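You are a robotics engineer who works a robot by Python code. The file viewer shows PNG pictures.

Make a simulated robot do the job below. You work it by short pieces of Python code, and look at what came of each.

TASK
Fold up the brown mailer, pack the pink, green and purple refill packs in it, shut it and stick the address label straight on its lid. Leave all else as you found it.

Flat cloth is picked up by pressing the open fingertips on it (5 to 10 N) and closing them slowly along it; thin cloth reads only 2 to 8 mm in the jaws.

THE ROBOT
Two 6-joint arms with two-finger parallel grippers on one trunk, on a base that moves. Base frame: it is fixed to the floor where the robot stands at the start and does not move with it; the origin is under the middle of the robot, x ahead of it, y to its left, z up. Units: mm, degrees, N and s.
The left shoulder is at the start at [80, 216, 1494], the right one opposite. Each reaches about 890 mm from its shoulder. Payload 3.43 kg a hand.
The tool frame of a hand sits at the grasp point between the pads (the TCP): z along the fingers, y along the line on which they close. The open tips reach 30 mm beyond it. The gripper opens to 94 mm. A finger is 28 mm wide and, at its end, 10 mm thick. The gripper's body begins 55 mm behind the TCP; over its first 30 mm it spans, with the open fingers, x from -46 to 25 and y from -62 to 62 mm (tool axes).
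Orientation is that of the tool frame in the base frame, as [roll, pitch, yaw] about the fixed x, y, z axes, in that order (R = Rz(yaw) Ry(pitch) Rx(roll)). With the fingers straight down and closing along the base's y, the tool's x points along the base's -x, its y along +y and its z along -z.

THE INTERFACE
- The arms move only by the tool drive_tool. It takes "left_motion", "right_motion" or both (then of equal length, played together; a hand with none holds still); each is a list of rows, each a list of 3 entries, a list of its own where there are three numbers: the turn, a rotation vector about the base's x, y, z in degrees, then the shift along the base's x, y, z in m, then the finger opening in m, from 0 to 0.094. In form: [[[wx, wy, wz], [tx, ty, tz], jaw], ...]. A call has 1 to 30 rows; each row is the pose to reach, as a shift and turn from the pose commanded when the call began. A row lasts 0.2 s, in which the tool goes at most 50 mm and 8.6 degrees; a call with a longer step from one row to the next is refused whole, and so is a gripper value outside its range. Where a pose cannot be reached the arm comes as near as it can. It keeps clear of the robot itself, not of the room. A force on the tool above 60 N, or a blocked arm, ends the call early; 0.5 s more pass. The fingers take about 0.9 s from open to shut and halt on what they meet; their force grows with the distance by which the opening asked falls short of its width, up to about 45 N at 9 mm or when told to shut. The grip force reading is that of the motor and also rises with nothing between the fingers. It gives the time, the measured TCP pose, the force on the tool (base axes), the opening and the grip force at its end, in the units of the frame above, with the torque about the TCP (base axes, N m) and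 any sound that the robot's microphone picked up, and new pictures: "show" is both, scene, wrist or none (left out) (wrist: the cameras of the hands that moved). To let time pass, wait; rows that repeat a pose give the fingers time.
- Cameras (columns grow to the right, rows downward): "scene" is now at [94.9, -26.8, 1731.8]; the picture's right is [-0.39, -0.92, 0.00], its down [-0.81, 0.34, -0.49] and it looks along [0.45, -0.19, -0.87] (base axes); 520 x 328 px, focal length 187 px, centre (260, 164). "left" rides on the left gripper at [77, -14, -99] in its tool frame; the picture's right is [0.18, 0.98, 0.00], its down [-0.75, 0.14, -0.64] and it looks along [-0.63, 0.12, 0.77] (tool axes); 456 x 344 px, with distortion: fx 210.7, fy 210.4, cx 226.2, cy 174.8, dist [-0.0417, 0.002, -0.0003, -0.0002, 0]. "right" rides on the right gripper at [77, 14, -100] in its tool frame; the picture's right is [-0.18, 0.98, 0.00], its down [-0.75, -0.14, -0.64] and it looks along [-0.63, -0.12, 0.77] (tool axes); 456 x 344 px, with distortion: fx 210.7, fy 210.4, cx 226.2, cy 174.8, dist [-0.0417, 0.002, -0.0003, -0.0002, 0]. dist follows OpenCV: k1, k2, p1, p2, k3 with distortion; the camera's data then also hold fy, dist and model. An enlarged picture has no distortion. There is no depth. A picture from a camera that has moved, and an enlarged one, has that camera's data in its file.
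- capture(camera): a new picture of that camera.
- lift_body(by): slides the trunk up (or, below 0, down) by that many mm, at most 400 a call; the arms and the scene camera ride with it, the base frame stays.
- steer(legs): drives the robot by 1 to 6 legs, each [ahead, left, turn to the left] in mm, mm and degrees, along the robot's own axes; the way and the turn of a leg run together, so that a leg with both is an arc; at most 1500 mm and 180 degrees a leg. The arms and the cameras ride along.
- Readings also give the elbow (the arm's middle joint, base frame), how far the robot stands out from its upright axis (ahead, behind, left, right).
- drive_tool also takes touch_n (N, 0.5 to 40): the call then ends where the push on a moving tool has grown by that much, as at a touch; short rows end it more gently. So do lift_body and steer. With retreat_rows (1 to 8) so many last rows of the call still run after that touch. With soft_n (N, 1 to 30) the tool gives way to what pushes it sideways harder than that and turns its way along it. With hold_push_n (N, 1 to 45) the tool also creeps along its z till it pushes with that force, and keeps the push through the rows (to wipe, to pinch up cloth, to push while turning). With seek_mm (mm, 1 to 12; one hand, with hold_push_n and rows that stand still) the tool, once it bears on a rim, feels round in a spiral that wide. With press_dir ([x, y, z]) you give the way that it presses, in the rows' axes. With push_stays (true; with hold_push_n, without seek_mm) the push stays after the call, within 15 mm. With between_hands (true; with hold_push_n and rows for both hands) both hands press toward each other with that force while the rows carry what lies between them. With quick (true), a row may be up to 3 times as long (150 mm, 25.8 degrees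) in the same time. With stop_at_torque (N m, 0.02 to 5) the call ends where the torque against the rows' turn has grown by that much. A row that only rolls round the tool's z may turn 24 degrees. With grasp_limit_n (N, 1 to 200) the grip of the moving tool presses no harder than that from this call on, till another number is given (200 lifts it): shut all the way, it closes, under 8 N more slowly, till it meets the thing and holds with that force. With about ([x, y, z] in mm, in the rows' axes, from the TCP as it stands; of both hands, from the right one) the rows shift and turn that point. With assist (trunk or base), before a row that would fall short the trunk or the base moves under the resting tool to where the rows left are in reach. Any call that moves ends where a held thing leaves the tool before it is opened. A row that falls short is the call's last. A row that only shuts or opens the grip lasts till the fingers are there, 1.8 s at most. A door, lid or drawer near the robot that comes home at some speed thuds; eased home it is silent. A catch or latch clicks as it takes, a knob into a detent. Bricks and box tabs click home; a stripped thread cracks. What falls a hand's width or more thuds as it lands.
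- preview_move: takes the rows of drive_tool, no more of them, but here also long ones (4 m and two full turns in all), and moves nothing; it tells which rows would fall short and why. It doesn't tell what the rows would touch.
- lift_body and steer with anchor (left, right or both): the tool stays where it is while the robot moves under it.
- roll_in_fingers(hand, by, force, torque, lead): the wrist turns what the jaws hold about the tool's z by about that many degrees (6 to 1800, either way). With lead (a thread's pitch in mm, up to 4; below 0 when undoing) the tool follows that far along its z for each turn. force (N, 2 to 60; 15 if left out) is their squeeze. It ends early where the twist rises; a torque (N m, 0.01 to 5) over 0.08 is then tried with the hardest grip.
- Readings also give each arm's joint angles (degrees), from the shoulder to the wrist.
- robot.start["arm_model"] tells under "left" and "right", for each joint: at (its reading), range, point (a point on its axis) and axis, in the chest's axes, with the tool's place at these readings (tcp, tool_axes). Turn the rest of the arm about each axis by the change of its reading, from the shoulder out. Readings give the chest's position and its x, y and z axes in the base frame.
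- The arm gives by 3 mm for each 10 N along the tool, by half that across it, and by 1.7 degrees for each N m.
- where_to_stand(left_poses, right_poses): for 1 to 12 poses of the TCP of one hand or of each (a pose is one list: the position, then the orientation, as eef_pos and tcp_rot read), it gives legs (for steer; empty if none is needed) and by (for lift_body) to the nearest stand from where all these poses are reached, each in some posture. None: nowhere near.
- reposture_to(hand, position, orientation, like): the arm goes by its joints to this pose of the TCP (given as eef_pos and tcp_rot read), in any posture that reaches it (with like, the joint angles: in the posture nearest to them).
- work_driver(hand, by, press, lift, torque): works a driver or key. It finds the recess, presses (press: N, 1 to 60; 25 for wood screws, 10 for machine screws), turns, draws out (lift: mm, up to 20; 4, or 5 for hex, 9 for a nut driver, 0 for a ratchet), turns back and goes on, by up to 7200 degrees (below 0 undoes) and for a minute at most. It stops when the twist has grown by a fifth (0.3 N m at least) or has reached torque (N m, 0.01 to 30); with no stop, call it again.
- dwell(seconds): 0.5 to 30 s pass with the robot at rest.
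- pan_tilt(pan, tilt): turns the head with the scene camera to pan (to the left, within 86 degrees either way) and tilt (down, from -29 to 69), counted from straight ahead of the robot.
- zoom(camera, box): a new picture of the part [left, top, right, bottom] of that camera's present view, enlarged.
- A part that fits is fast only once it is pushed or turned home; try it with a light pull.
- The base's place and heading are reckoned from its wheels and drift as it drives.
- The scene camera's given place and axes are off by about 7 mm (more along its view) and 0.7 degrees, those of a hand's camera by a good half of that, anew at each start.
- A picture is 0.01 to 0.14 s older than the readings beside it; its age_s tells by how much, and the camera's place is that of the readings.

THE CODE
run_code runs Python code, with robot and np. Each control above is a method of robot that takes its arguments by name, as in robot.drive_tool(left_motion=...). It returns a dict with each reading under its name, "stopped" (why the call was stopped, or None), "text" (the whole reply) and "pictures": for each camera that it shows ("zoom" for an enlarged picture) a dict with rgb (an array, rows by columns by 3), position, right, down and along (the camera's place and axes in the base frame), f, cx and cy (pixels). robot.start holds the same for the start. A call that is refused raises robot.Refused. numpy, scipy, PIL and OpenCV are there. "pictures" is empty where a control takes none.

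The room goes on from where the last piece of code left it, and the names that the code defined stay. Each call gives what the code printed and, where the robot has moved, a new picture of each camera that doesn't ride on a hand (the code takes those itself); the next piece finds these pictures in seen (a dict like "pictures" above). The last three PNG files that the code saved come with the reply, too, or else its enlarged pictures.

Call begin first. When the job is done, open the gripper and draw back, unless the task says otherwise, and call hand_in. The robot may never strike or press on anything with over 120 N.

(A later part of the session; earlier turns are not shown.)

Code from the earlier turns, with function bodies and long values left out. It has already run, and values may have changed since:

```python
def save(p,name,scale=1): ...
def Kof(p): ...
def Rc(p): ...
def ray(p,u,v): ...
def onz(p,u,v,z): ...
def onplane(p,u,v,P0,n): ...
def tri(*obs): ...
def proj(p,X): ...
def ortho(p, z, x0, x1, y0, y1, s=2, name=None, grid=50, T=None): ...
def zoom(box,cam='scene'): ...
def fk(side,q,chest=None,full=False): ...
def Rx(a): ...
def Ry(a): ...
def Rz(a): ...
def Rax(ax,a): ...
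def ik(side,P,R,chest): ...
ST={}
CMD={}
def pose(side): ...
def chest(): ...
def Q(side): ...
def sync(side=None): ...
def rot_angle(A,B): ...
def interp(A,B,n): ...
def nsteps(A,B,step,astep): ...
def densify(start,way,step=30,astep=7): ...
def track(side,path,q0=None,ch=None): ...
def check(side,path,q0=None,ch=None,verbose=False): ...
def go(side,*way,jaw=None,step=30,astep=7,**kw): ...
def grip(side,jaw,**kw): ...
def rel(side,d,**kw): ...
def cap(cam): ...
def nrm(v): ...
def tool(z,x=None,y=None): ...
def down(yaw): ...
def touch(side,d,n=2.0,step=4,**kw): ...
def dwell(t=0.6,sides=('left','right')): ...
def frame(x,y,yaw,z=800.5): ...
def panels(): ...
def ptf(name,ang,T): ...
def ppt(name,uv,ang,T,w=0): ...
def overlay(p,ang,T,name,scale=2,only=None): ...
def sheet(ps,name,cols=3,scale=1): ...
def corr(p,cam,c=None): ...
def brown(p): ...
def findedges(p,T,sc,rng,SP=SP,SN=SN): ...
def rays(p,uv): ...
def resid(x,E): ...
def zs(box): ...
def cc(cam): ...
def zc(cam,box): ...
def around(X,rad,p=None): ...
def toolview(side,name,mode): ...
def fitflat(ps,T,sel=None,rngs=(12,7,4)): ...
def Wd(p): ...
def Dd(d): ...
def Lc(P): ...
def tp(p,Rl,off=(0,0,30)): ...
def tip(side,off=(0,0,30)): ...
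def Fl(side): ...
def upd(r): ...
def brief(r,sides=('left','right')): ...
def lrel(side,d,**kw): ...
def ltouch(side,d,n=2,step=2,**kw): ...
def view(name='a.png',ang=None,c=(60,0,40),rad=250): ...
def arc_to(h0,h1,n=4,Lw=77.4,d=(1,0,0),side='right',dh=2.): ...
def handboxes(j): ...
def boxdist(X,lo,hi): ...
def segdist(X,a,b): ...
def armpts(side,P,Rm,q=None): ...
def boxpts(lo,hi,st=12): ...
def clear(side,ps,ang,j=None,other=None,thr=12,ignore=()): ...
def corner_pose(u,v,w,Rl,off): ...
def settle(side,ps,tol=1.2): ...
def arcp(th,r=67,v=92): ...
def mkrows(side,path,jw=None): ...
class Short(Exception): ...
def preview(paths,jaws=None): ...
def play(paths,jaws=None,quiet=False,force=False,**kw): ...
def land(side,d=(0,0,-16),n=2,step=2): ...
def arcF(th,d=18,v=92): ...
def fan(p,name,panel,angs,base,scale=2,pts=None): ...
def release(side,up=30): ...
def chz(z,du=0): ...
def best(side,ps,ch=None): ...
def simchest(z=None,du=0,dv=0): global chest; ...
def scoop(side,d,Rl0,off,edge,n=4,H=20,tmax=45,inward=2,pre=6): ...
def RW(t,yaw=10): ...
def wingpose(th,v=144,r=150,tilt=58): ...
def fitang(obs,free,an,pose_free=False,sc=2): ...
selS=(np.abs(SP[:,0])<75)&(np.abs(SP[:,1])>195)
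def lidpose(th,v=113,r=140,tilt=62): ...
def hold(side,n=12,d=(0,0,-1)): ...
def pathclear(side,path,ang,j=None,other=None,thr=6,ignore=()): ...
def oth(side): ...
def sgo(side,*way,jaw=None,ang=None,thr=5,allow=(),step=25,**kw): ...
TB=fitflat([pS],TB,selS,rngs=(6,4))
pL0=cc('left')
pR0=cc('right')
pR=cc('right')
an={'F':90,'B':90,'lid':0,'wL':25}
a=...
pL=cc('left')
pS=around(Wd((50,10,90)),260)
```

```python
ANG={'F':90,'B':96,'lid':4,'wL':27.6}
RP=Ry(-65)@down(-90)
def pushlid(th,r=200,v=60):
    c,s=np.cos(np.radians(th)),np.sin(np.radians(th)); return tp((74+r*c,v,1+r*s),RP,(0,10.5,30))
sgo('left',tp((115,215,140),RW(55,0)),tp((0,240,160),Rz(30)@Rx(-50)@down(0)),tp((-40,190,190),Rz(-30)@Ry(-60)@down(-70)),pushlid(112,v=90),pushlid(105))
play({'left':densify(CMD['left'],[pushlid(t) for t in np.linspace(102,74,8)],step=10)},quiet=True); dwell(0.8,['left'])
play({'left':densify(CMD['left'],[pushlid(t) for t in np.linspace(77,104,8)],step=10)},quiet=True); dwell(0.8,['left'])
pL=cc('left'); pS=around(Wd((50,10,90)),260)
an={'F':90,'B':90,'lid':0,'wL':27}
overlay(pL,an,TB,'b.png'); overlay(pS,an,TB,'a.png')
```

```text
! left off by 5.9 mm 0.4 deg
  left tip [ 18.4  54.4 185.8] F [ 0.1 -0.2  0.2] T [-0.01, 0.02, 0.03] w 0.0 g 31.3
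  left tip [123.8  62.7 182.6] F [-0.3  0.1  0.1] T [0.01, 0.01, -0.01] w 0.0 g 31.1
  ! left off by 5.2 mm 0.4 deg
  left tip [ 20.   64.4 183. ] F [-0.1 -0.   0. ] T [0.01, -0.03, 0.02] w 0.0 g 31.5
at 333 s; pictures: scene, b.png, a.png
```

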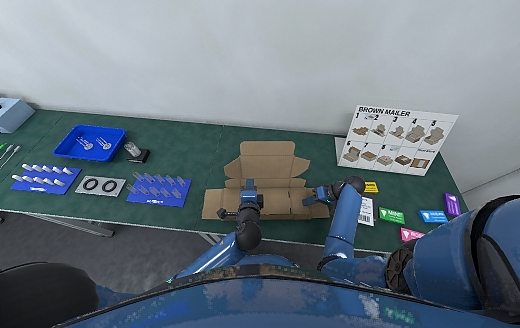

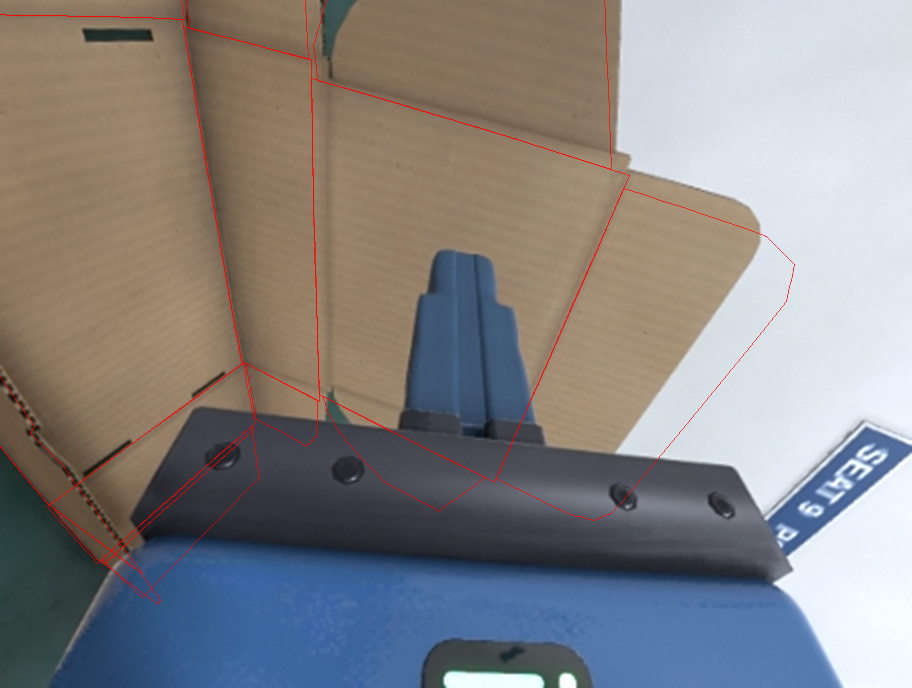

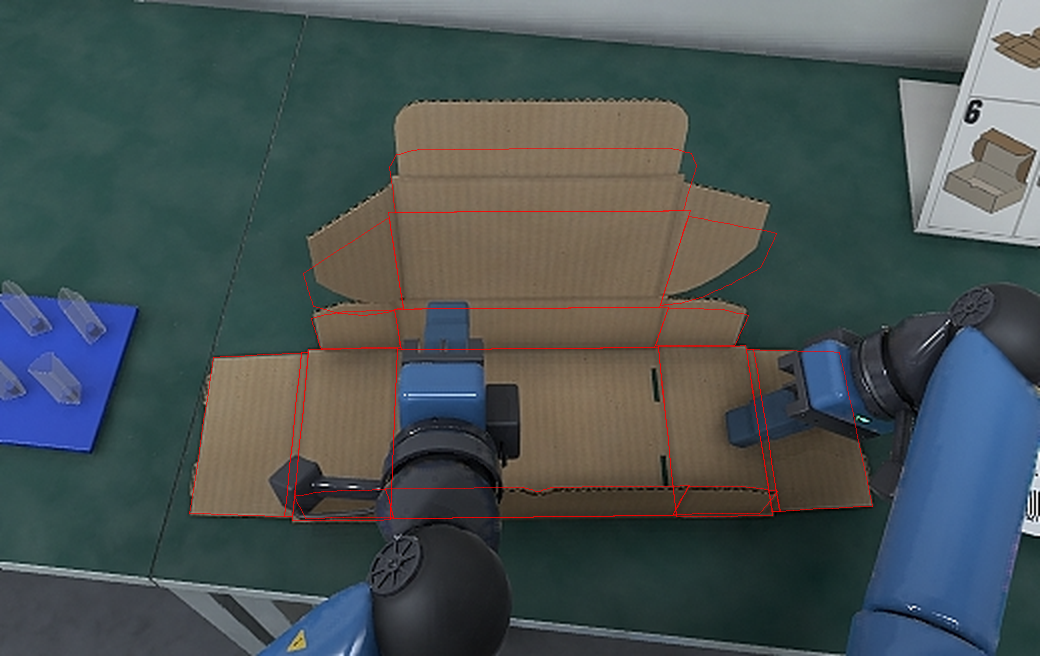

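```python
a,_=fitang([(pS,(393,177),'lid',(296.8,104.5)),(pS,(685,174),'lid',(296.8,-104.5)),(pS,(769,203),'wR',(266,-172.6)),(pS,(307,237),'wL',(266,172.6)),(pL,(630,157),'lid',(296.8,104.5)),(pL,(331,78),'lid',(151.4,104.5))],['B','lid','wL'],an)
ANG=dict(a)
def push_pose(panel,an,pt,Rl,j=0,gap=1.0):
    M=ptf(panel,an,TB); n=-M[:3,2]; X=ppt(panel,[pt],an,TB)[0]; Rm=TB[:3,:3]@Rl
    cs=np.array([[x,y,0] for x in(-14,14) for y in(-10.5-j/2,10.5+j/2)])@Rm.T
    c=X+n*(gap-(cs@n).min()); return (c-Rm[:,2]*30,Rm)
def earpose(name,ph,an,r=None,h=32,tilt=48):
    s=1 if name[-1]=='L' else -1; f=-1 if name[1]=='F' else 1
    r=np.interp(ph,[0,45,90,125],[52,42,46,50]) if r is None else r
    a=dict(an);a[name]=ph
    return push_pose(name,a,(f*(74+h),s*(111.9+r)),Rx(-s*tilt)@down(0)),a
sgo('left',tp((-5,60,130),Ry(-25)@down(-30)),tp((0,40,60),down(0)),tp((0,40,10),down(0)),jaw=70,allow=['/base'])
land('left'); hold('left',18)
release('right',30)
for nm in('eBR','eFR'):
    for ph in(-15,0,30,60,90,110,125):
        ps,a=earpose(nm,ph,ANG); a[nm]=max(ph,0); print(nm,ph,best('right',ps),clear('right',ps,a,0,oth('right'),thr=9))
```

```text
{'F': 90.0, 'B': 78.0, 'lid': 5.7, 'wL': 26.7} d [] res [2, 1, 1, 1, 1, 2]
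  left tip [ 0.5 40.8 13.3] F [-0.8 -0.1 -0.2] T [0.03, -0.03, -0.03] w 70.1 g 0.1
  left tip [ 1.  39.   3.6] F [-0.2  0.8  1.1] T [0.04, 0.0, -0.01] w 70.1 g 0.6
  STOPPED: stopped in row 6 (left hand): the force on the tool changed by as much as was asked; the commanded pose now li
  left tip [ 1.1 39.   3.3] F [-0.9  2.  15.7] T [0.32, 0.16, -0.01] w 70.7 g 0.2
  right tip [  -2.6 -170.6   24.7] F [0.3 0.4 0.1] T [0.02, -0.04, -0.02] w 0.0 g 34.7
eBR -15 (11, [25, 16, 0, 72, 45, -104, -17]) {'f+/eBR': 8.3, 'F+/eBR': 5.2, 'F-/eBR': 8.0}
eBR 0 (9, [26, 14, 0, 74, 45, -106, -17]) {'f+/eBR': -1.7, 'f-/eBR': -0.5, 'F+/eBR': -3.1, 'F-/eBR': 4.1}
eBR 30 (7, [27, 10, 0, 80, 46, -108, -16]) {'f+/eBR': 2.5, 'f-/eBR': 6.1, 'F+/eBR': 6.3}
eBR 60 (6, [26, 6, 0, 87, 46, -109, -14]) {'f+/eBR': 3.2, 'f-/eBR': 8.3}
eBR 90 (7, [23, 2, 0, 92, 47, -108, -11]) {'f+/eBR': 1.0, 'f-/eBR': 8.0}
eBR 110 (9, [21, 1, 0, 94, 47, -106, -9]) {'f+/eBR': 2.5, 'f-/eBR': 7.4}
eBR 125 (10, [20, 0, 0, 94, 48, -105, -8]) {'f+/eBR': 2.9, 'f-/eBR': 6.0}
eFR -15 (-4, [42, -14, 0, 107, 42, -119, -26]) {}
eFR 0 (-4, [41, -12, 0, 105, 42, -119, -25]) {'f+/eFR': 1.0, 'f-/eFR': 1.0, 'F+/eFR': 0.0, 'F-/eFR': 4.1}
eFR 30 (-2, [37, -10, 0, 102, 43, -117, -22]) {'f+/eFR': 1.2, 'f-/eFR': 5.0}
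eFR 60 (1, [33, -8, 0, 101, 45, -114, -19]) {'f+/eFR': 1.1, 'f-/eFR': 7.6}
eFR 90 (5, [27, -7, 0, 100, 46, -110, -15]) {'f+/eFR': 1.0, 'f-/eFR': 8.2}
eFR 110 (7, [25, -8, 0, 101, 47, -108, -13]) {'f+/eFR': 1.6, 'f-/eFR': 8.0}
eFR 125 (8, [23, -8, 0, 101, 47, -107, -11]) {'f+/eFR': 2.5, 'f-/eFR': 7.1}
at 342 s; pictures: scene
```

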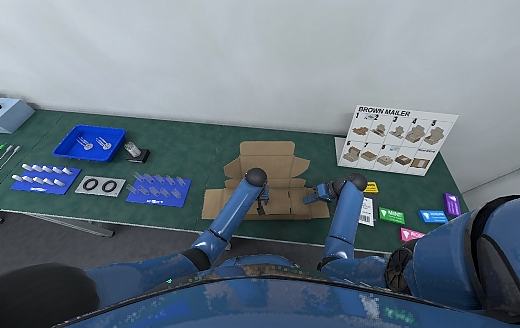

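```python
def earpose(name,ph,an,r=None,h=32,tilt=48,yaw=None):
    s=1 if name[-1]=='L' else -1; f=-1 if name[1]=='F' else 1
    r=np.interp(ph,[0,45,90,125],[52,42,46,50]) if r is None else r
    if yaw is None: yaw=0 if f>0 else np.interp(ph,[0,60,110],[35,25,8])
    a=dict(an);a[name]=ph
    return push_pose(name,a,(f*(74+h),s*(111.9+r)),Rz(s*yaw)@Rx(-s*tilt)@down(0)),a
RE=Rx(48)@down(0)
sgo('right',tp((20,-205,35),RE),tp((112,-205,35),RE),earpose('eBR',-15,ANG)[0])
def earsweep(side,name,phs,Bs=None,**kw):
    w='B' if name[1]=='B' else 'F'; way=[]
    for i,ph in enumerate(phs):
        a=dict(ANG)
        if Bs is not None: a[w]=Bs[i]
        way.append(earpose(name,ph,a,**kw)[0])
    r=play({side:densify(CMD[side],way,step=8)},quiet=True); print(phs[-1],end=''); dwell(0.6,[side])
    if np.linalg.norm(Fl(side))>7: raise Short('force')
earsweep('right','eBR',[0,10,20,30],[80,85,88,90])
ANG['B']=90
earsweep('right','eBR',[40,50,60,70])
earsweep('right','eBR',[80,90,100,105])
pR0=cc('right'); overlay(pR0,{**ANG,'eBR':105},TB,'c.png')
earsweep('right','eBR',[95,85,75,65,55])
pR=cc('right'); pS=around(Wd((30,-60,60)),170)
an={**ANG,'eBR':80}
overlay(pR,an,TB,'b.png'); overlay(pS,an,TB,'a.png')
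```

```text
[ 709.2 -203.5  852.2] 1.9 [  32.7    1.5    0.    92.9   40.1 -113.1  -19.4]
[ 724.5 -219.5  855.6] -0.2 [  35.9    5.8    0.    86.2   43.6 -115.2  -21.8]
[ 746.9 -214.2  855.6] 1.6 [  34.2    9.     0.    82.1   43.9 -113.4  -21. ]
[ 769.3 -208.9  855.6] 3.5 [  32.6   12.3    0.    77.6   44.  -111.5  -20.6]
[ 791.7 -203.6  855.6] 5.5 [  31.2   15.9    0.    72.7   44.1 -109.5  -20.6]
[ 814.  -198.3  855.6] 7.7 [  29.8   19.7    0.    67.1   44.  -107.3  -20.9]
[ 806.5 -176.1  851.4] 9.2 [  27.4   17.5    0.    69.5   44.7 -105.8  -18.8]
[ 798.9 -154.   847.2] 11.0 [  24.8   15.6    0.    71.5   45.4 -104.   -16.9]
Traceback (most recent call last):
  File "code55", line 9, in <module>
    sgo('right',tp((20,-205,35),RE),tp((112,-205,35),RE),earpose('eBR',-15,ANG)[0])
    ~~~^^^^^^^^^^^^^^^^^^^^^^^^^^^^^^^^^^^^^^^^^^^^^^^^^^^^^^^^^^^^^^^^^^^^^^^^^^^^
  File "code49", line 17, in sgo
    return play({side:path},{side:jaw} if jaw is not None else None,**kw)
  File "code28", line 15, in play
    check(s,p,verbose=True); raise Short(f'{s}: margin {m:.1f} jump {j:.1f}')
                             ^^^^^^^^^^^^^^^^^^^^^^^^^^^^^^^^^^^^^^^^^^^^^^^^
Short: right: margin -0.2 jump 6.8
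at 342 s; pictures: none, as the robot has not moved
```

```python
RE2=Rz(-10)@Rx(48)@down(0)
sgo('right',tp((25,-203,33),RE2),tp((112,-203,33),RE2),earpose('eBR',-15,ANG)[0])
def earsweep(side,name,phs,Bs=None,**kw):
    w='B' if name[1]=='B' else 'F'; way=[]
    for i,ph in enumerate(phs):
        a=dict(ANG)
        if Bs is not None: a[w]=Bs[i]
        way.append(earpose(name,ph,a,**kw)[0])
    r=play({side:densify(CMD[side],way,step=8)},quiet=True); print(phs[-1],end=''); dwell(0.6,[side])
    if np.linalg.norm(Fl(side))>7: raise Short('force')
earsweep('right','eBR',[0,10,20,30],[80,85,88,90])
ANG['B']=90
earsweep('right','eBR',[40,50,60,70])
earsweep('right','eBR',[80,90,100,105])
pR0=cc('right'); overlay(pR0,{**ANG,'eBR':105},TB,'c.png')
earsweep('right','eBR',[95,85,75,65,55])
pR=cc('right'); pS=around(Wd((30,-60,60)),170)
an={**ANG,'eBR':80}
overlay(pR,an,TB,'b.png'); overlay(pS,an,TB,'a.png')
```

```text
right tip [ 106.3 -159.5   24.8] F [-0.3  0.2  0.7] T [-0.02, 0.04, 0.01] w 0.0 g 34.8
30  right tip [  68.  -161.6   34. ] F [ 9.8 -3.1  2.3] T [-0.01, -0.14, -0.18] w 0.0 g 34.3
Traceback (most recent call last):
  File "code56", line 12, in <module>
    earsweep('right','eBR',[0,10,20,30],[80,85,88,90])
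    ~~~~~~~~^^^^^^^^^^^^^^^^^^^^^^^^^^^^^^^^^^^^^^^^^^
  File "code56", line 11, in earsweep
    if np.linalg.norm(Fl(side))>7: raise Short('force')
                                   ^^^^^^^^^^^^^^^^^^^^
Short: force
at 347 s; pictures: scene
```

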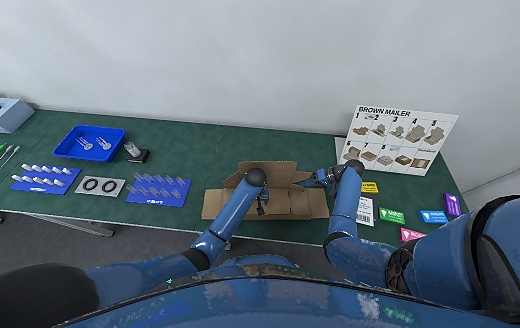

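```python
pR=cc('right'); pS=around(Wd((50,-120,40)),110); pL=cc('left')
an={**ANG,'eBR':20,'B':95}
save(pR,'b.png',2); overlay(pS,an,TB,'a.png'); save(pL,'c.png',2)
```

```text
at 347 s; pictures: b.png, a.png, c.png
```

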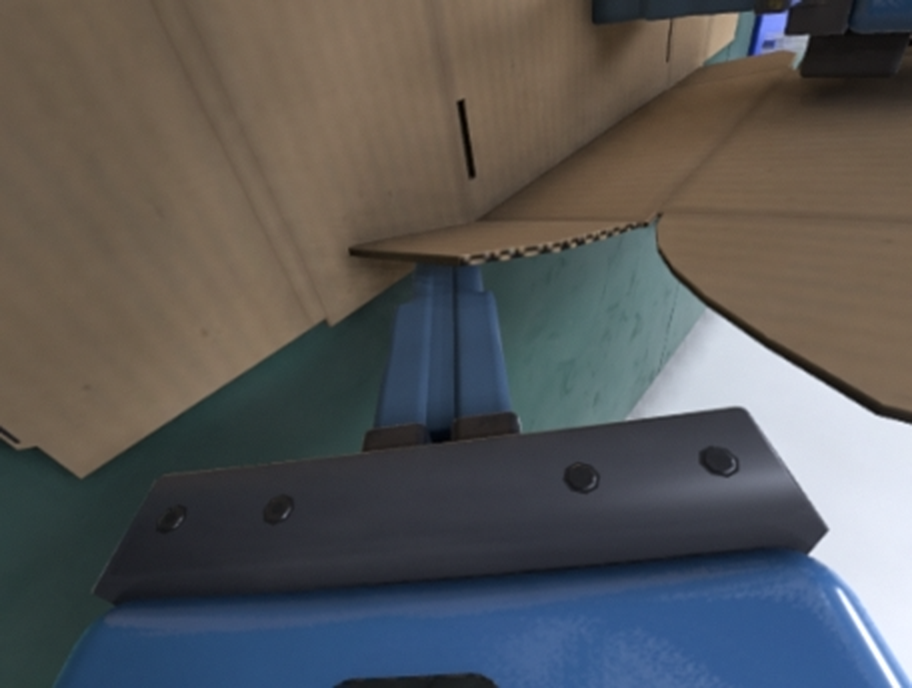

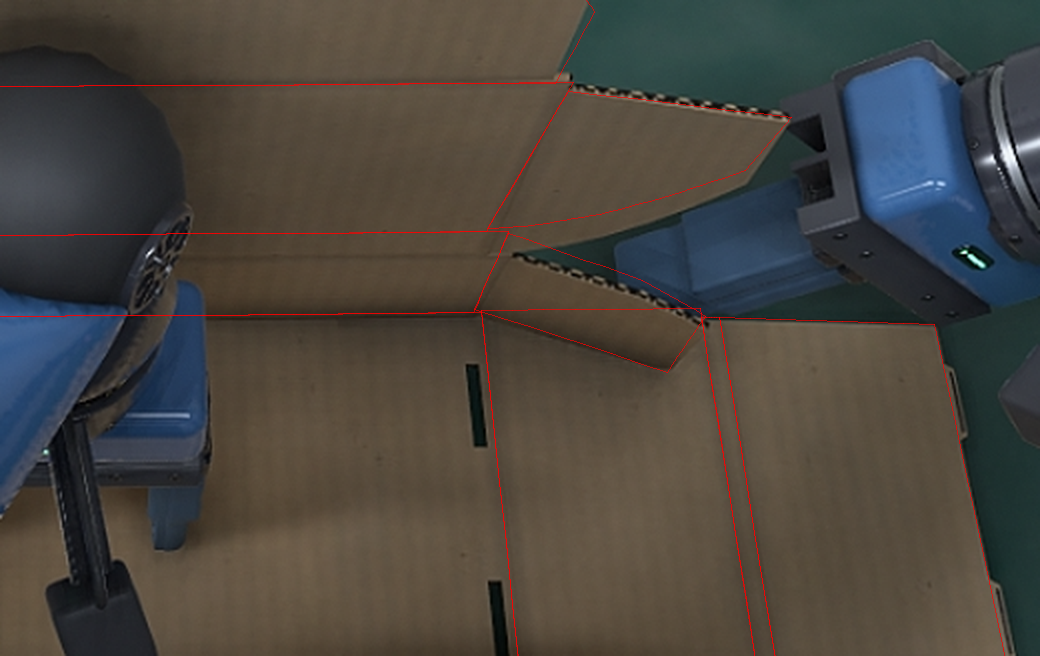

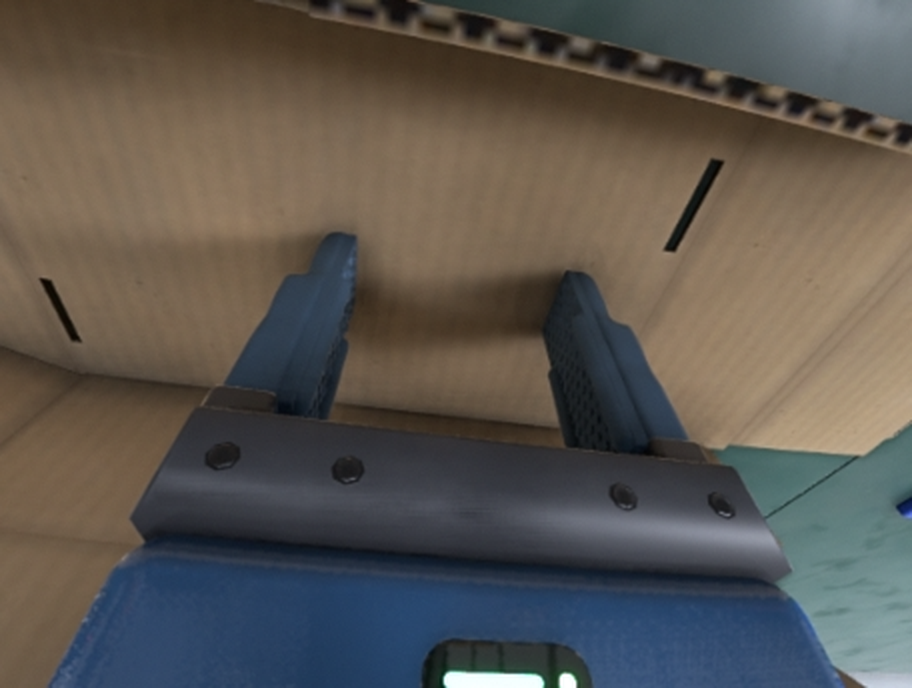

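```python
ANG['B']=82
earsweep('right','eBR',[15,0,-15],[90,88,84],h=24)
release('left',20)
go('left',tp((29,30,16),down(0)),tp((29,30,9),down(0)),step=8); settle('left',tp((29,30,9),down(0)))
land('left'); hold('left',18)
pR=cc('right'); pS=around(Wd((50,-60,60)),170)
an={**ANG,'eBR':5,'B':89,'lid':0}
overlay(pR,an,TB,'b.png'); overlay(pS,an,TB,'a.png')
```

```text
-15  right tip [ 103.1 -158.5   20.9] F [-0.2  0.1  0.1] T [0.01, -0.01, -0.01] w 0.0 g 34.5
  left tip [ 1.5 40.8 15.5] F [-0.4  0.4  0.6] T [0.02, 0.03, 0.02] w 70.1 g 0.1
  left tip [27.9 29.4  9.3] F [-0.3  0.6  0. ] T [0.05, -0.01, 0.02] w 70.1 g 0.1
  left tip [31.3 31.6  2.3] F [-0.1 -0.2  1.2] T [-0.04, 0.01, 0.01] w 70.1 g 0.0
  STOPPED: stopped in row 5 (left hand): the force on the tool changed by as much as was asked; the commanded pose now li
  left tip [31.3 31.6  2. ] F [-2.4  0.4 15.7] T [0.07, 0.23, 0.03] w 70.0 g 0.1
at 357 s; pictures: scene, b.png, a.png
```

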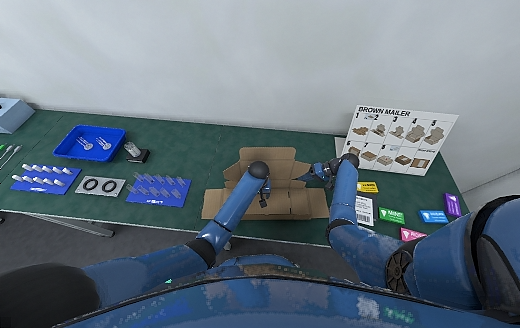

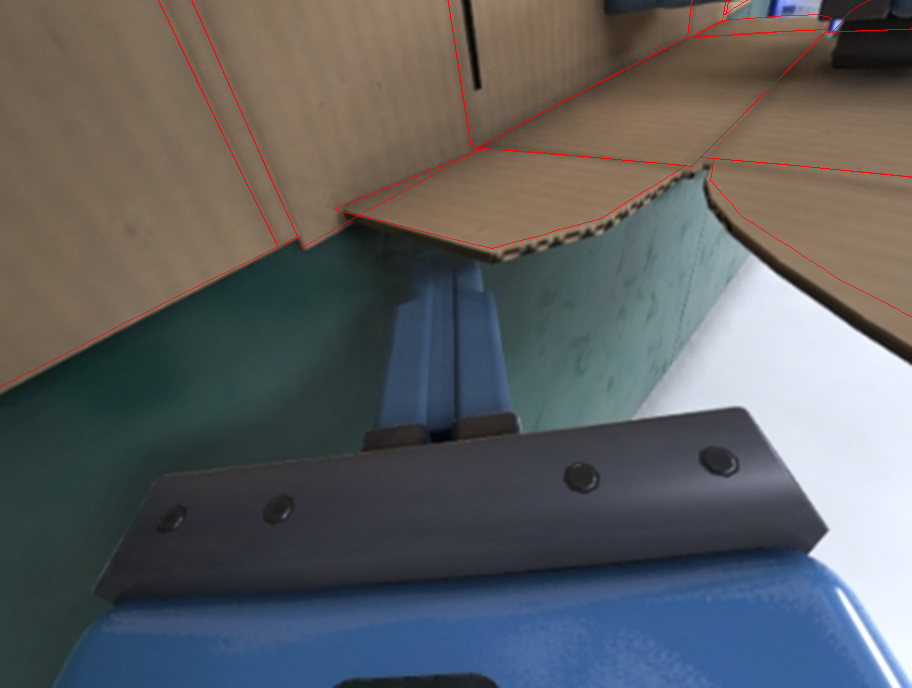

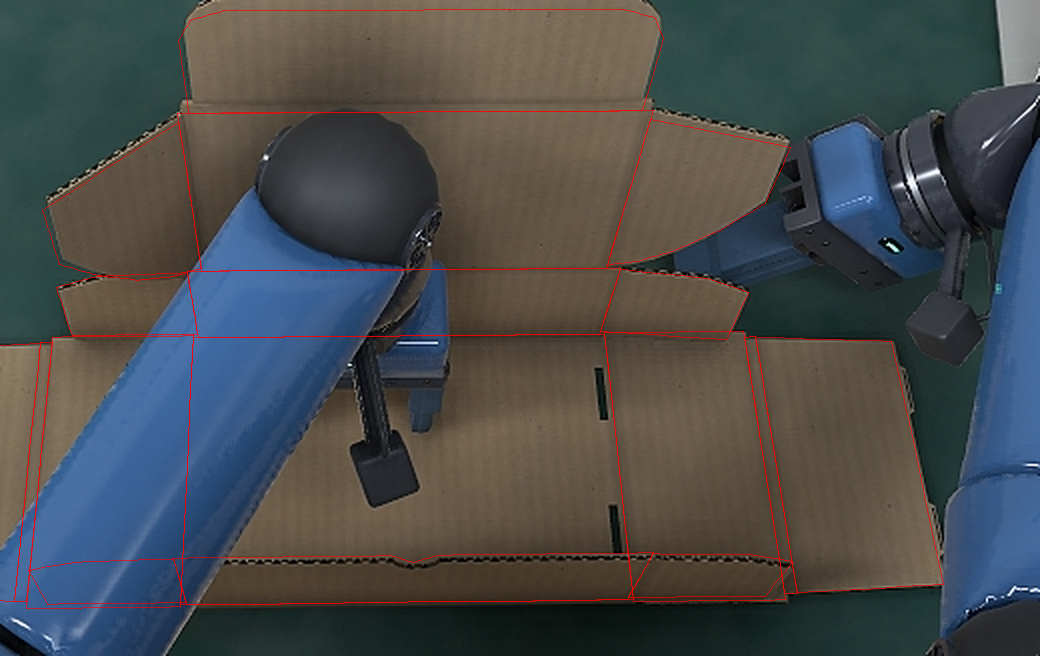

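```python
ANG.update(B=88,lid=0,eBR=5)
def earsweep(side,name,phs,hs=None,lim=6,**kw):
    way=[earpose(name,ph,ANG,h=(np.interp(ph,[0,110],[17,24]) if hs is None else hs),**kw)[0] for ph in phs]
    r=play({side:densify(CMD[side],way,step=8)},quiet=True); print(phs[-1],end=''); dwell(0.6,[side])
    if np.linalg.norm(Fl(side))>lim: raise Short('force')
earsweep('right','eBR',[-5,5,15,25])
earsweep('right','eBR',[35,45])
earsweep('right','eBR',[55,65,75])
earsweep('right','eBR',[85,95,105])
pR0=cc('right'); overlay(pR0,{**ANG,'eBR':105},TB,'c.png')
earsweep('right','eBR',[95,85,75,65,55],hs=24)
pR=cc('right'); pS=around(Wd((30,-60,60)),170)
an={**ANG,'eBR':80}
overlay(pR,an,TB,'b.png'); overlay(pS,an,TB,'a.png')
```

```text
25  right tip [  70.4 -163.1   19.3] F [ 1.3  0.4 -0.1] T [0.01, -0.0, -0.06] w 0.0 g 34.7
45  right tip [  55.6 -154.1   20.9] F [ 0.8 -1.1 -1. ] T [-0.04, -0.03, -0.01] w 0.0 g 34.9
75  right tip [  33.9 -135.6   24.7] F [-0.1 -1.2 -0.2] T [-0.02, -0.03, 0.01] w 0.0 g 34.5
105  right tip [  25.5 -111.2   26.2] F [ 0.2 -0.8 -0.1] T [-0.01, -0.01, -0.02] w 0.0 g 35.1
55  right tip [  47.2 -150.    27. ] F [ 0.1  0.4 -0.1] T [-0.01, -0.01, 0.02] w 0.0 g 35.0
at 368 s; pictures: scene, c.png, b.png, a.png
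```

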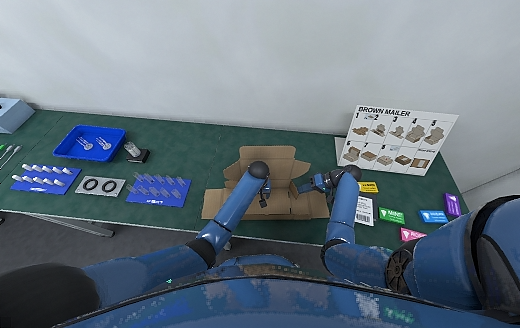

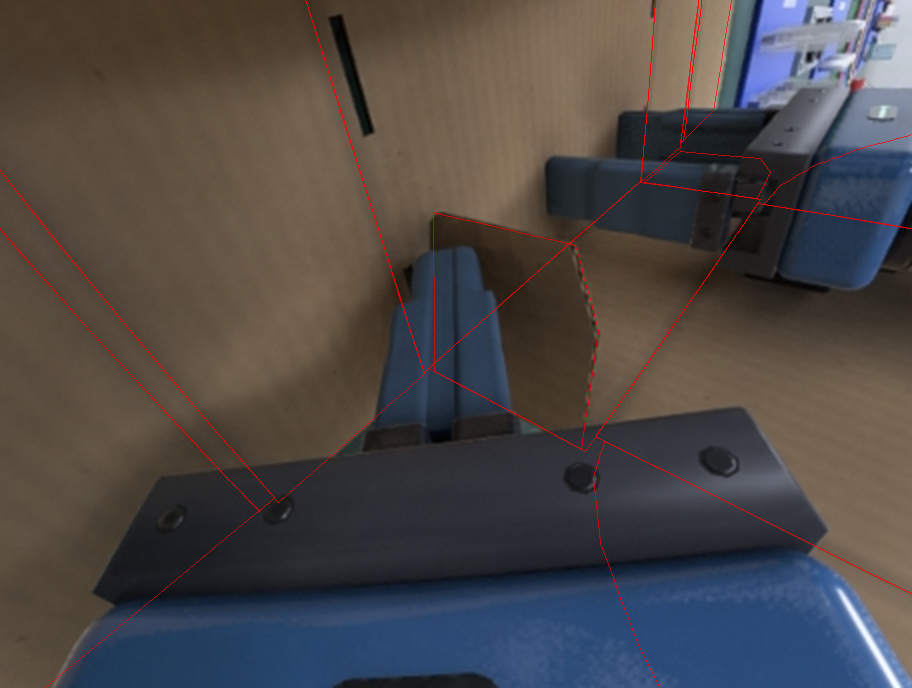

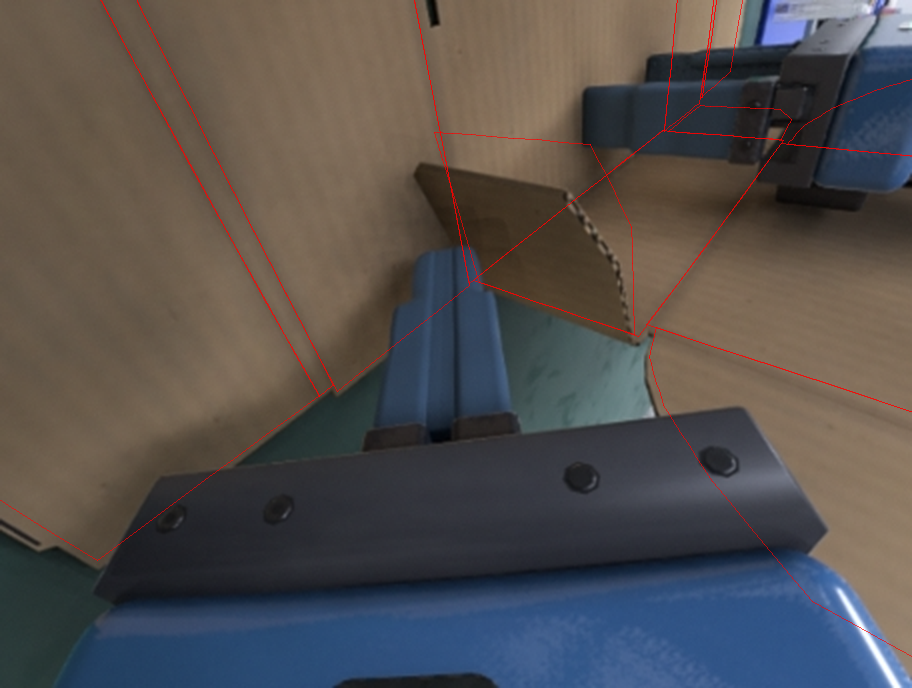

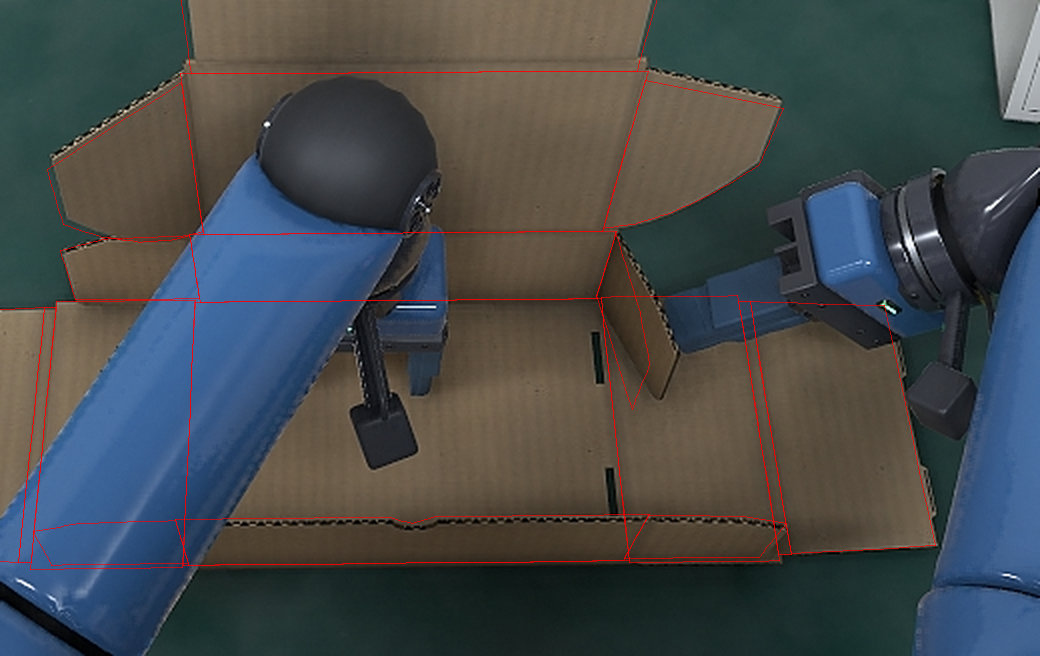

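```python
fitang([(pR,(418,168),'eBR',(78,-181.4)),(pR,(568,194),'eBR',(135,-181.4)),(pS,(660,398),'eBR',(78,-181.4)),(pS,(680,352),'eBR',(135,-181.4))],['eBR','B'],an)
earsweep('right','eBR',[65,80,95,105,115,122,128],hs=24)
earsweep('right','eBR',[120,110,100,90,80,70],hs=24)
pR=cc('right'); pS=around(Wd((30,-60,60)),170)
an={**ANG,'eBR':88}
overlay(pR,an,TB,'b.png'); overlay(pS,an,TB,'a.png')
for ph in(-20,0,30,60,90,110,128):
    ps,a=earpose('eFR',ph,ANG,h=20); a['eFR']=max(ph,0); a['eBR']=88; print(ph,best('right',ps),clear('right',ps,a,0,oth('right'),thr=7))
```

```text
{'F': 90.0, 'B': 85.6, 'lid': 0.0, 'wL': 26.7, 'eBR': 66.8} d [] res [8, 2, 0, 3]
128  right tip [ 23.8 -92.4  26.5] F [ 0.1 -1.5  0.3] T [-0.05, 0.01, -0.03] w 0.0 g 34.5
70  right tip [  36.3 -139.2   27.3] F [ 0.1 -0.2  0.1] T [-0.0, 0.03, 0.04] w 0.0 g 34.6
-20 (16, [55, -30, 0, 115, 46, -99, -15]) {}
0 (17, [52, -27, 0, 114, 47, -98, -12]) {'f+/eFR': 2.7, 'f-/eFR': 5.9}
30 (18, [45, -23, 0, 111, 47, -97, -9]) {'f+/eFR': 2.1}
60 (19, [37, -19, 0, 108, 48, -96, -6]) {'f+/eFR': 1.3}
90 (15, [31, -14, 0, 104, 47, -100, -8]) {'f+/eFR': 1.2}
110 (13, [26, -11, 0, 102, 47, -102, -10]) {'f+/eFR': 1.0}
128 (15, [24, -12, 0, 103, 47, -100, -8]) {'f+/eFR': 1.0, 'f-/eFR': 6.2}
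at 374 s; pictures: scene, b.png, a.png
```

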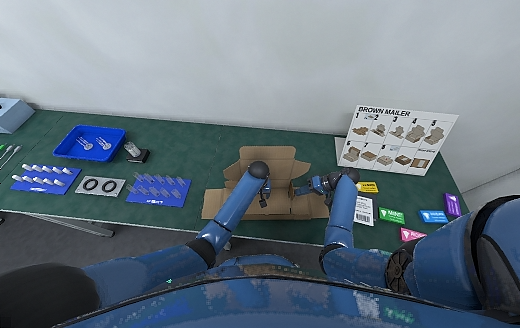

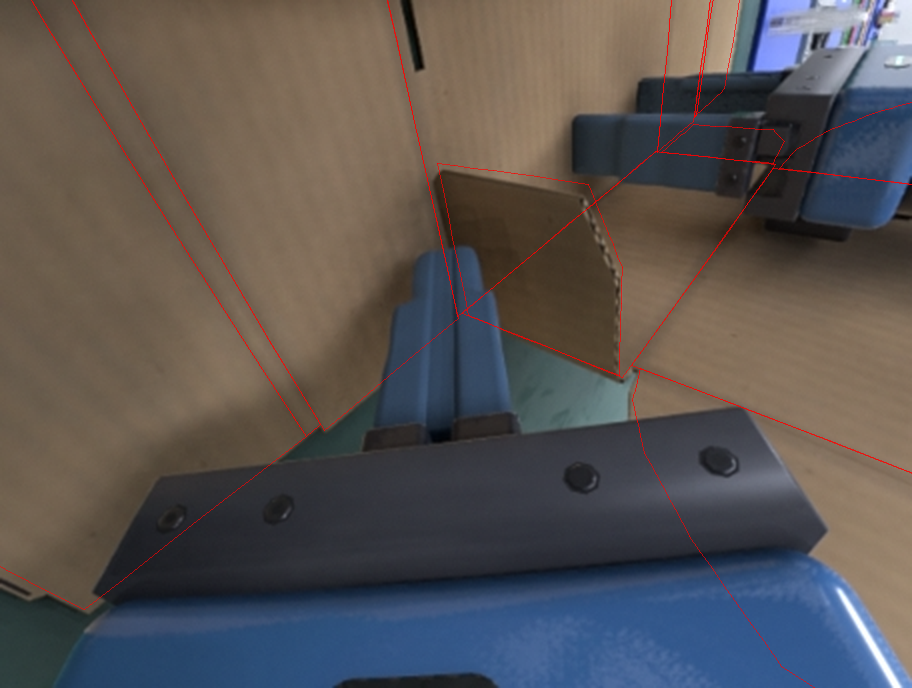

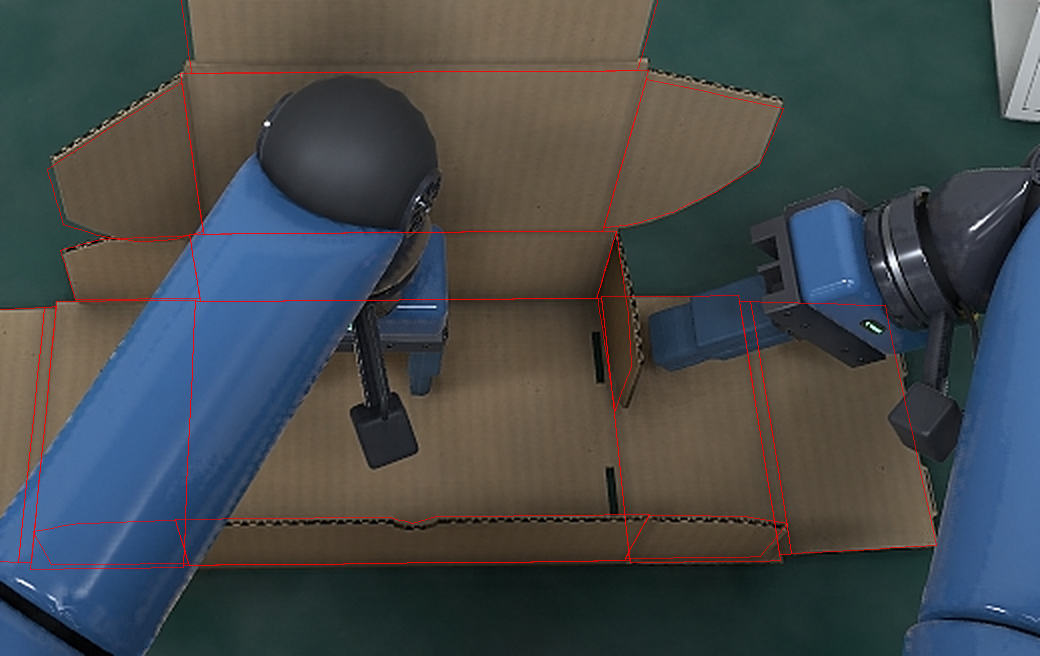

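```python
earsweep('right','eBR',[85,100,115,125,131],hs=24)
earsweep('right','eBR',[120,110,100,90,80,70],hs=24)
ANG.update(B=86.5,eBR=87,F=89)
RE3=Rz(-30)@Rx(48)@down(0)
sgo('right',tp((-10,-205,35),RE2),tp((-112,-205,30),RE3),earpose('eFR',-18,ANG,h=17)[0])
earsweep('right','eFR',[-5,5,15,25])
earsweep('right','eFR',[35,45])
earsweep('right','eFR',[55,65,75])
earsweep('right','eFR',[85,95,105])
earsweep('right','eFR',[115,122,129],hs=24)
earsweep('right','eFR',[120,110,100,90,80,68],hs=24)
pR=cc('right'); pS=around(Wd((0,-80,40)),150)
an={**ANG,'eFR':88}
overlay(pR,an,TB,'b.png'); overlay(pS,an,TB,'a.png')
```

```text
131  right tip [ 25.7 -92.6  26.2] F [-0.  -0.8 -0.1] T [0.0, 0.02, -0.02] w 0.0 g 35.5
70  right tip [  36.9 -139.6   26.5] F [0.2 0.3 0. ] T [0.01, -0.01, -0.01] w 0.0 g 34.7
Traceback (most recent call last):
  File "code61", line 6, in <module>
    sgo('right',tp((-10,-205,35),RE2),tp((-112,-205,30),RE3),earpose('eFR',-18,ANG,h=17)[0])
    ~~~^^^^^^^^^^^^^^^^^^^^^^^^^^^^^^^^^^^^^^^^^^^^^^^^^^^^^^^^^^^^^^^^^^^^^^^^^^^^^^^^^^^^^
  File "code49", line 16, in sgo
    if bad: raise Short(f'clearance {bad}')
            ^^^^^^^^^^^^^^^^^^^^^^^^^^^^^^^
Short: clearance {'body/printer': -0.9}
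at 379 s; pictures: scene
```

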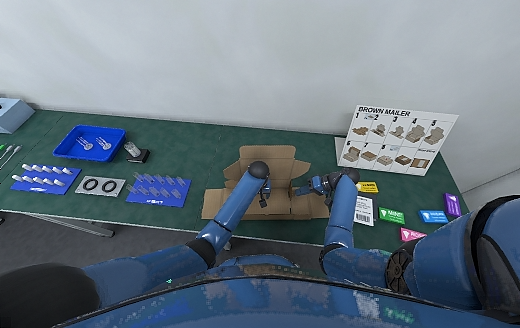

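```python
sgo('right',tp((-10,-165,70),RE2),tp((-40,-175,100),Rz(-20)@Rx(48)@down(0)),tp((-105,-175,100),RE3),tp((-112,-170,40),RE3),earpose('eFR',-18,ANG,h=17)[0])
earsweep('right','eFR',[-5,5,15,25])
earsweep('right','eFR',[35,45])
earsweep('right','eFR',[55,65,75])
earsweep('right','eFR',[85,95,105])
earsweep('right','eFR',[115,122,129],hs=24)
earsweep('right','eFR',[120,110,100,90,80,68],hs=24)
pR=cc('right'); pS=around(Wd((0,-80,40)),150)
an={**ANG,'eFR':88}
overlay(pR,an,TB,'b.png'); overlay(pS,an,TB,'a.png')
```

```text
[ 711.6 -163.3  861.5] 5.7 [  28.6   -0.2    0.    94.5   46.8 -109.3  -11.9]
[ 696.9 -175.7  876. ] 4.0 [  31.7   -3.3    0.   100.5   47.6 -111.    -9.5]
[ 682.3 -188.   890.6] 2.1 [  35.1   -6.2    0.   106.    48.4 -112.9   -7.4]
[ 666.9 -196.3  905.6] 1.6 [  38.5   -9.8    0.   112.2   49.3 -113.4   -4.2]
[ 651.5 -204.5  920.6] 1.1 [  42.2  -13.2    0.   117.9   50.2 -113.9   -1.4]
[ 629.1 -209.3  920.6] 1.2 [  46.1  -17.4    0.   121.4   49.9 -113.8   -2.4]
[ 606.8 -214.   920.6] 0.9 [  50.8  -21.6    0.   124.4   49.4 -114.1   -4.3]
[ 584.4 -218.7  920.6] 0.0 [  56.5  -25.5    0.   127.    48.7 -115.    -7.1]
[ 581.8 -217.7  900.6] 2.4 [  56.8  -26.2    0.   123.8   47.4 -112.6  -10.4]
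[ 579.1 -216.6  880.6] 4.8 [  57.   -26.6    0.   120.4   46.3 -110.2  -13.5]
[ 576.5 -215.5  860.6] 7.1 [  57.3  -26.8    0.   116.9   45.4 -107.9  -16.5]
[ 576.8 -207.8  849.3] 11.6 [  56.2  -28.2    0.   115.7   45.6 -103.4  -15.9]
[ 577.2 -200.1  838.1] 16.2 [ 54.8 -29.6   0.  114.5  46.  -98.8 -15.1]
Traceback (most recent call last):
  File "code62", line 2, in <module>
    sgo('right',tp((-10,-165,70),RE2),tp((-40,-175,100),Rz(-20)@Rx(48)@down(0)),tp((-105,-175,100),RE3),tp((-112,-170,40),RE3),earpose('eFR',-18,ANG,h=17)[0])
    ~~~^^^^^^^^^^^^^^^^^^^^^^^^^^^^^^^^^^^^^^^^^^^^^^^^^^^^^^^^^^^^^^^^^^^^^^^^^^^^^^^^^^^^^^^^^^^^^^^^^^^^^^^^^^^^^^^^^^^^^^^^^^^^^^^^^^^^^^^^^^^^^^^^^^^^^^^
  File "code49", line 17, in sgo
    return play({side:path},{side:jaw} if jaw is not None else None,**kw)
  File "code28", line 15, in play
    check(s,p,verbose=True); raise Short(f'{s}: margin {m:.1f} jump {j:.1f}')
                             ^^^^^^^^^^^^^^^^^^^^^^^^^^^^^^^^^^^^^^^^^^^^^^^^
Short: right: margin 0.0 jump 6.5
at 379 s; pictures: none, as the robot has not moved
```

```python
RE3=Rz(-40)@Rx(48)@down(0)
sgo('right',tp((-10,-165,70),Rz(-18)@Rx(48)@down(0)),tp((-40,-178,97),Rz(-32)@Rx(48)@down(0)),tp((-105,-178,97),RE3),tp((-112,-170,40),RE3),earpose('eFR',-18,ANG,h=17)[0])
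earsweep('right','eFR',[-5,5,15,25])
earsweep('right','eFR',[35,45])
earsweep('right','eFR',[55,65,75])
earsweep('right','eFR',[85,95,105])
earsweep('right','eFR',[115,122,129],hs=24)
earsweep('right','eFR',[120,110,100,90,80,68],hs=24)
pR=cc('right'); pS=around(Wd((0,-80,40)),150)
an={**ANG,'eFR':88}
overlay(pR,an,TB,'b.png'); overlay(pS,an,TB,'a.png')
```

```text
Traceback (most recent call last):
  File "code63", line 3, in <module>
    sgo('right',tp((-10,-165,70),Rz(-18)@Rx(48)@down(0)),tp((-40,-178,97),Rz(-32)@Rx(48)@down(0)),tp((-105,-178,97),RE3),tp((-112,-170,40),RE3),earpose('eFR',-18,ANG,h=17)[0])
    ~~~^^^^^^^^^^^^^^^^^^^^^^^^^^^^^^^^^^^^^^^^^^^^^^^^^^^^^^^^^^^^^^^^^^^^^^^^^^^^^^^^^^^^^^^^^^^^^^^^^^^^^^^^^^^^^^^^^^^^^^^^^^^^^^^^^^^^^^^^^^^^^^^^^^^^^^^^^^^^^^^^^^^^^^^^
  File "code49", line 17, in sgo
    return play({side:path},{side:jaw} if jaw is not None else None,**kw)
  File "code28", line 17, in play
    if 'fall short' in t: raise Short(t)
                          ^^^^^^^^^^^^^^
Short: right hand would fall short: row 5, 6, 7, 8, 9, 10, 11, 12, 13 (row 5: the arm would meet the robot's body; short by 23.0 mm and 7.0 degrees; the last pose is in reach with the trunk moved by -650.0 mm; with assist the robot looks for a place from which the rows are in reach)
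at 379 s; pictures: scene
```

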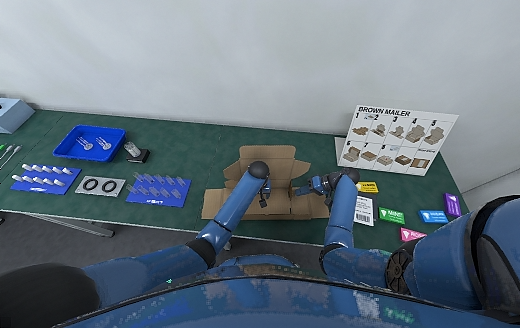

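```python
release('left',25)
go('left',tp((20,40,30),down(0)),quiet=True)
sgo('right',tp((20,-170,50),RE2),quiet=True)
print(Lc(chest()[0]),ST['robot x, y, heading'])
r=upd(robot.steer(legs=[[-70,-60,-3]],anchor='both')); brief(r); sync()
r=upd(robot.lift_body(by=115,anchor='both')); brief(r); sync(); print(ST['robot x, y, heading'],Lc(chest()[0]))
r=upd(robot.pan_tilt(pan=0,tilt=62))
pS=around(Wd((20,0,40)),260); TB=fitflat([pS,cc('right'),cc('left')],TB,selS,rngs=(9,6,4)); overlay(pS,ANG,TB,'a.png')
pP=around([730,-400,850],110); save(pP,'b.png',2)
```

```text
left tip [30.1 32.  20. ] F [ 0.3  0.1 -0.3] T [-0.01, 0.01, 0.03] w 70.1 g 0.0
[-399.6   42.2  572.2] [252.4, -51.9, 16.6]
  left tip [22.  44.  29.7] F [ 0.5 -0.6  0.9] T [-0.03, -0.0, -0.01] w 70.1 g 0.1
  right tip [  21.2 -165.7   47.6] F [-0.  -0.1  0. ] T [-0.01, 0.02, -0.01] w 0.0 g 34.8
  left tip [22.1 43.  28.8] F [ 0.8 -0.3  0.2] T [-0.03, 0.04, 0.06] w 70.1 g 0.1
  right tip [  20.9 -166.6   48.1] F [ 0.1 -0.   0. ] T [-0.04, 0.02, -0.01] w 0.0 g 35.0
[205.1, -126.2, 13.8] [-464.7  -18.1  685.2]
fit [653.65, -0.98, 13.46] [24, 11, 11] 1.03
at 388 s; pictures: scene, a.png, b.png
```

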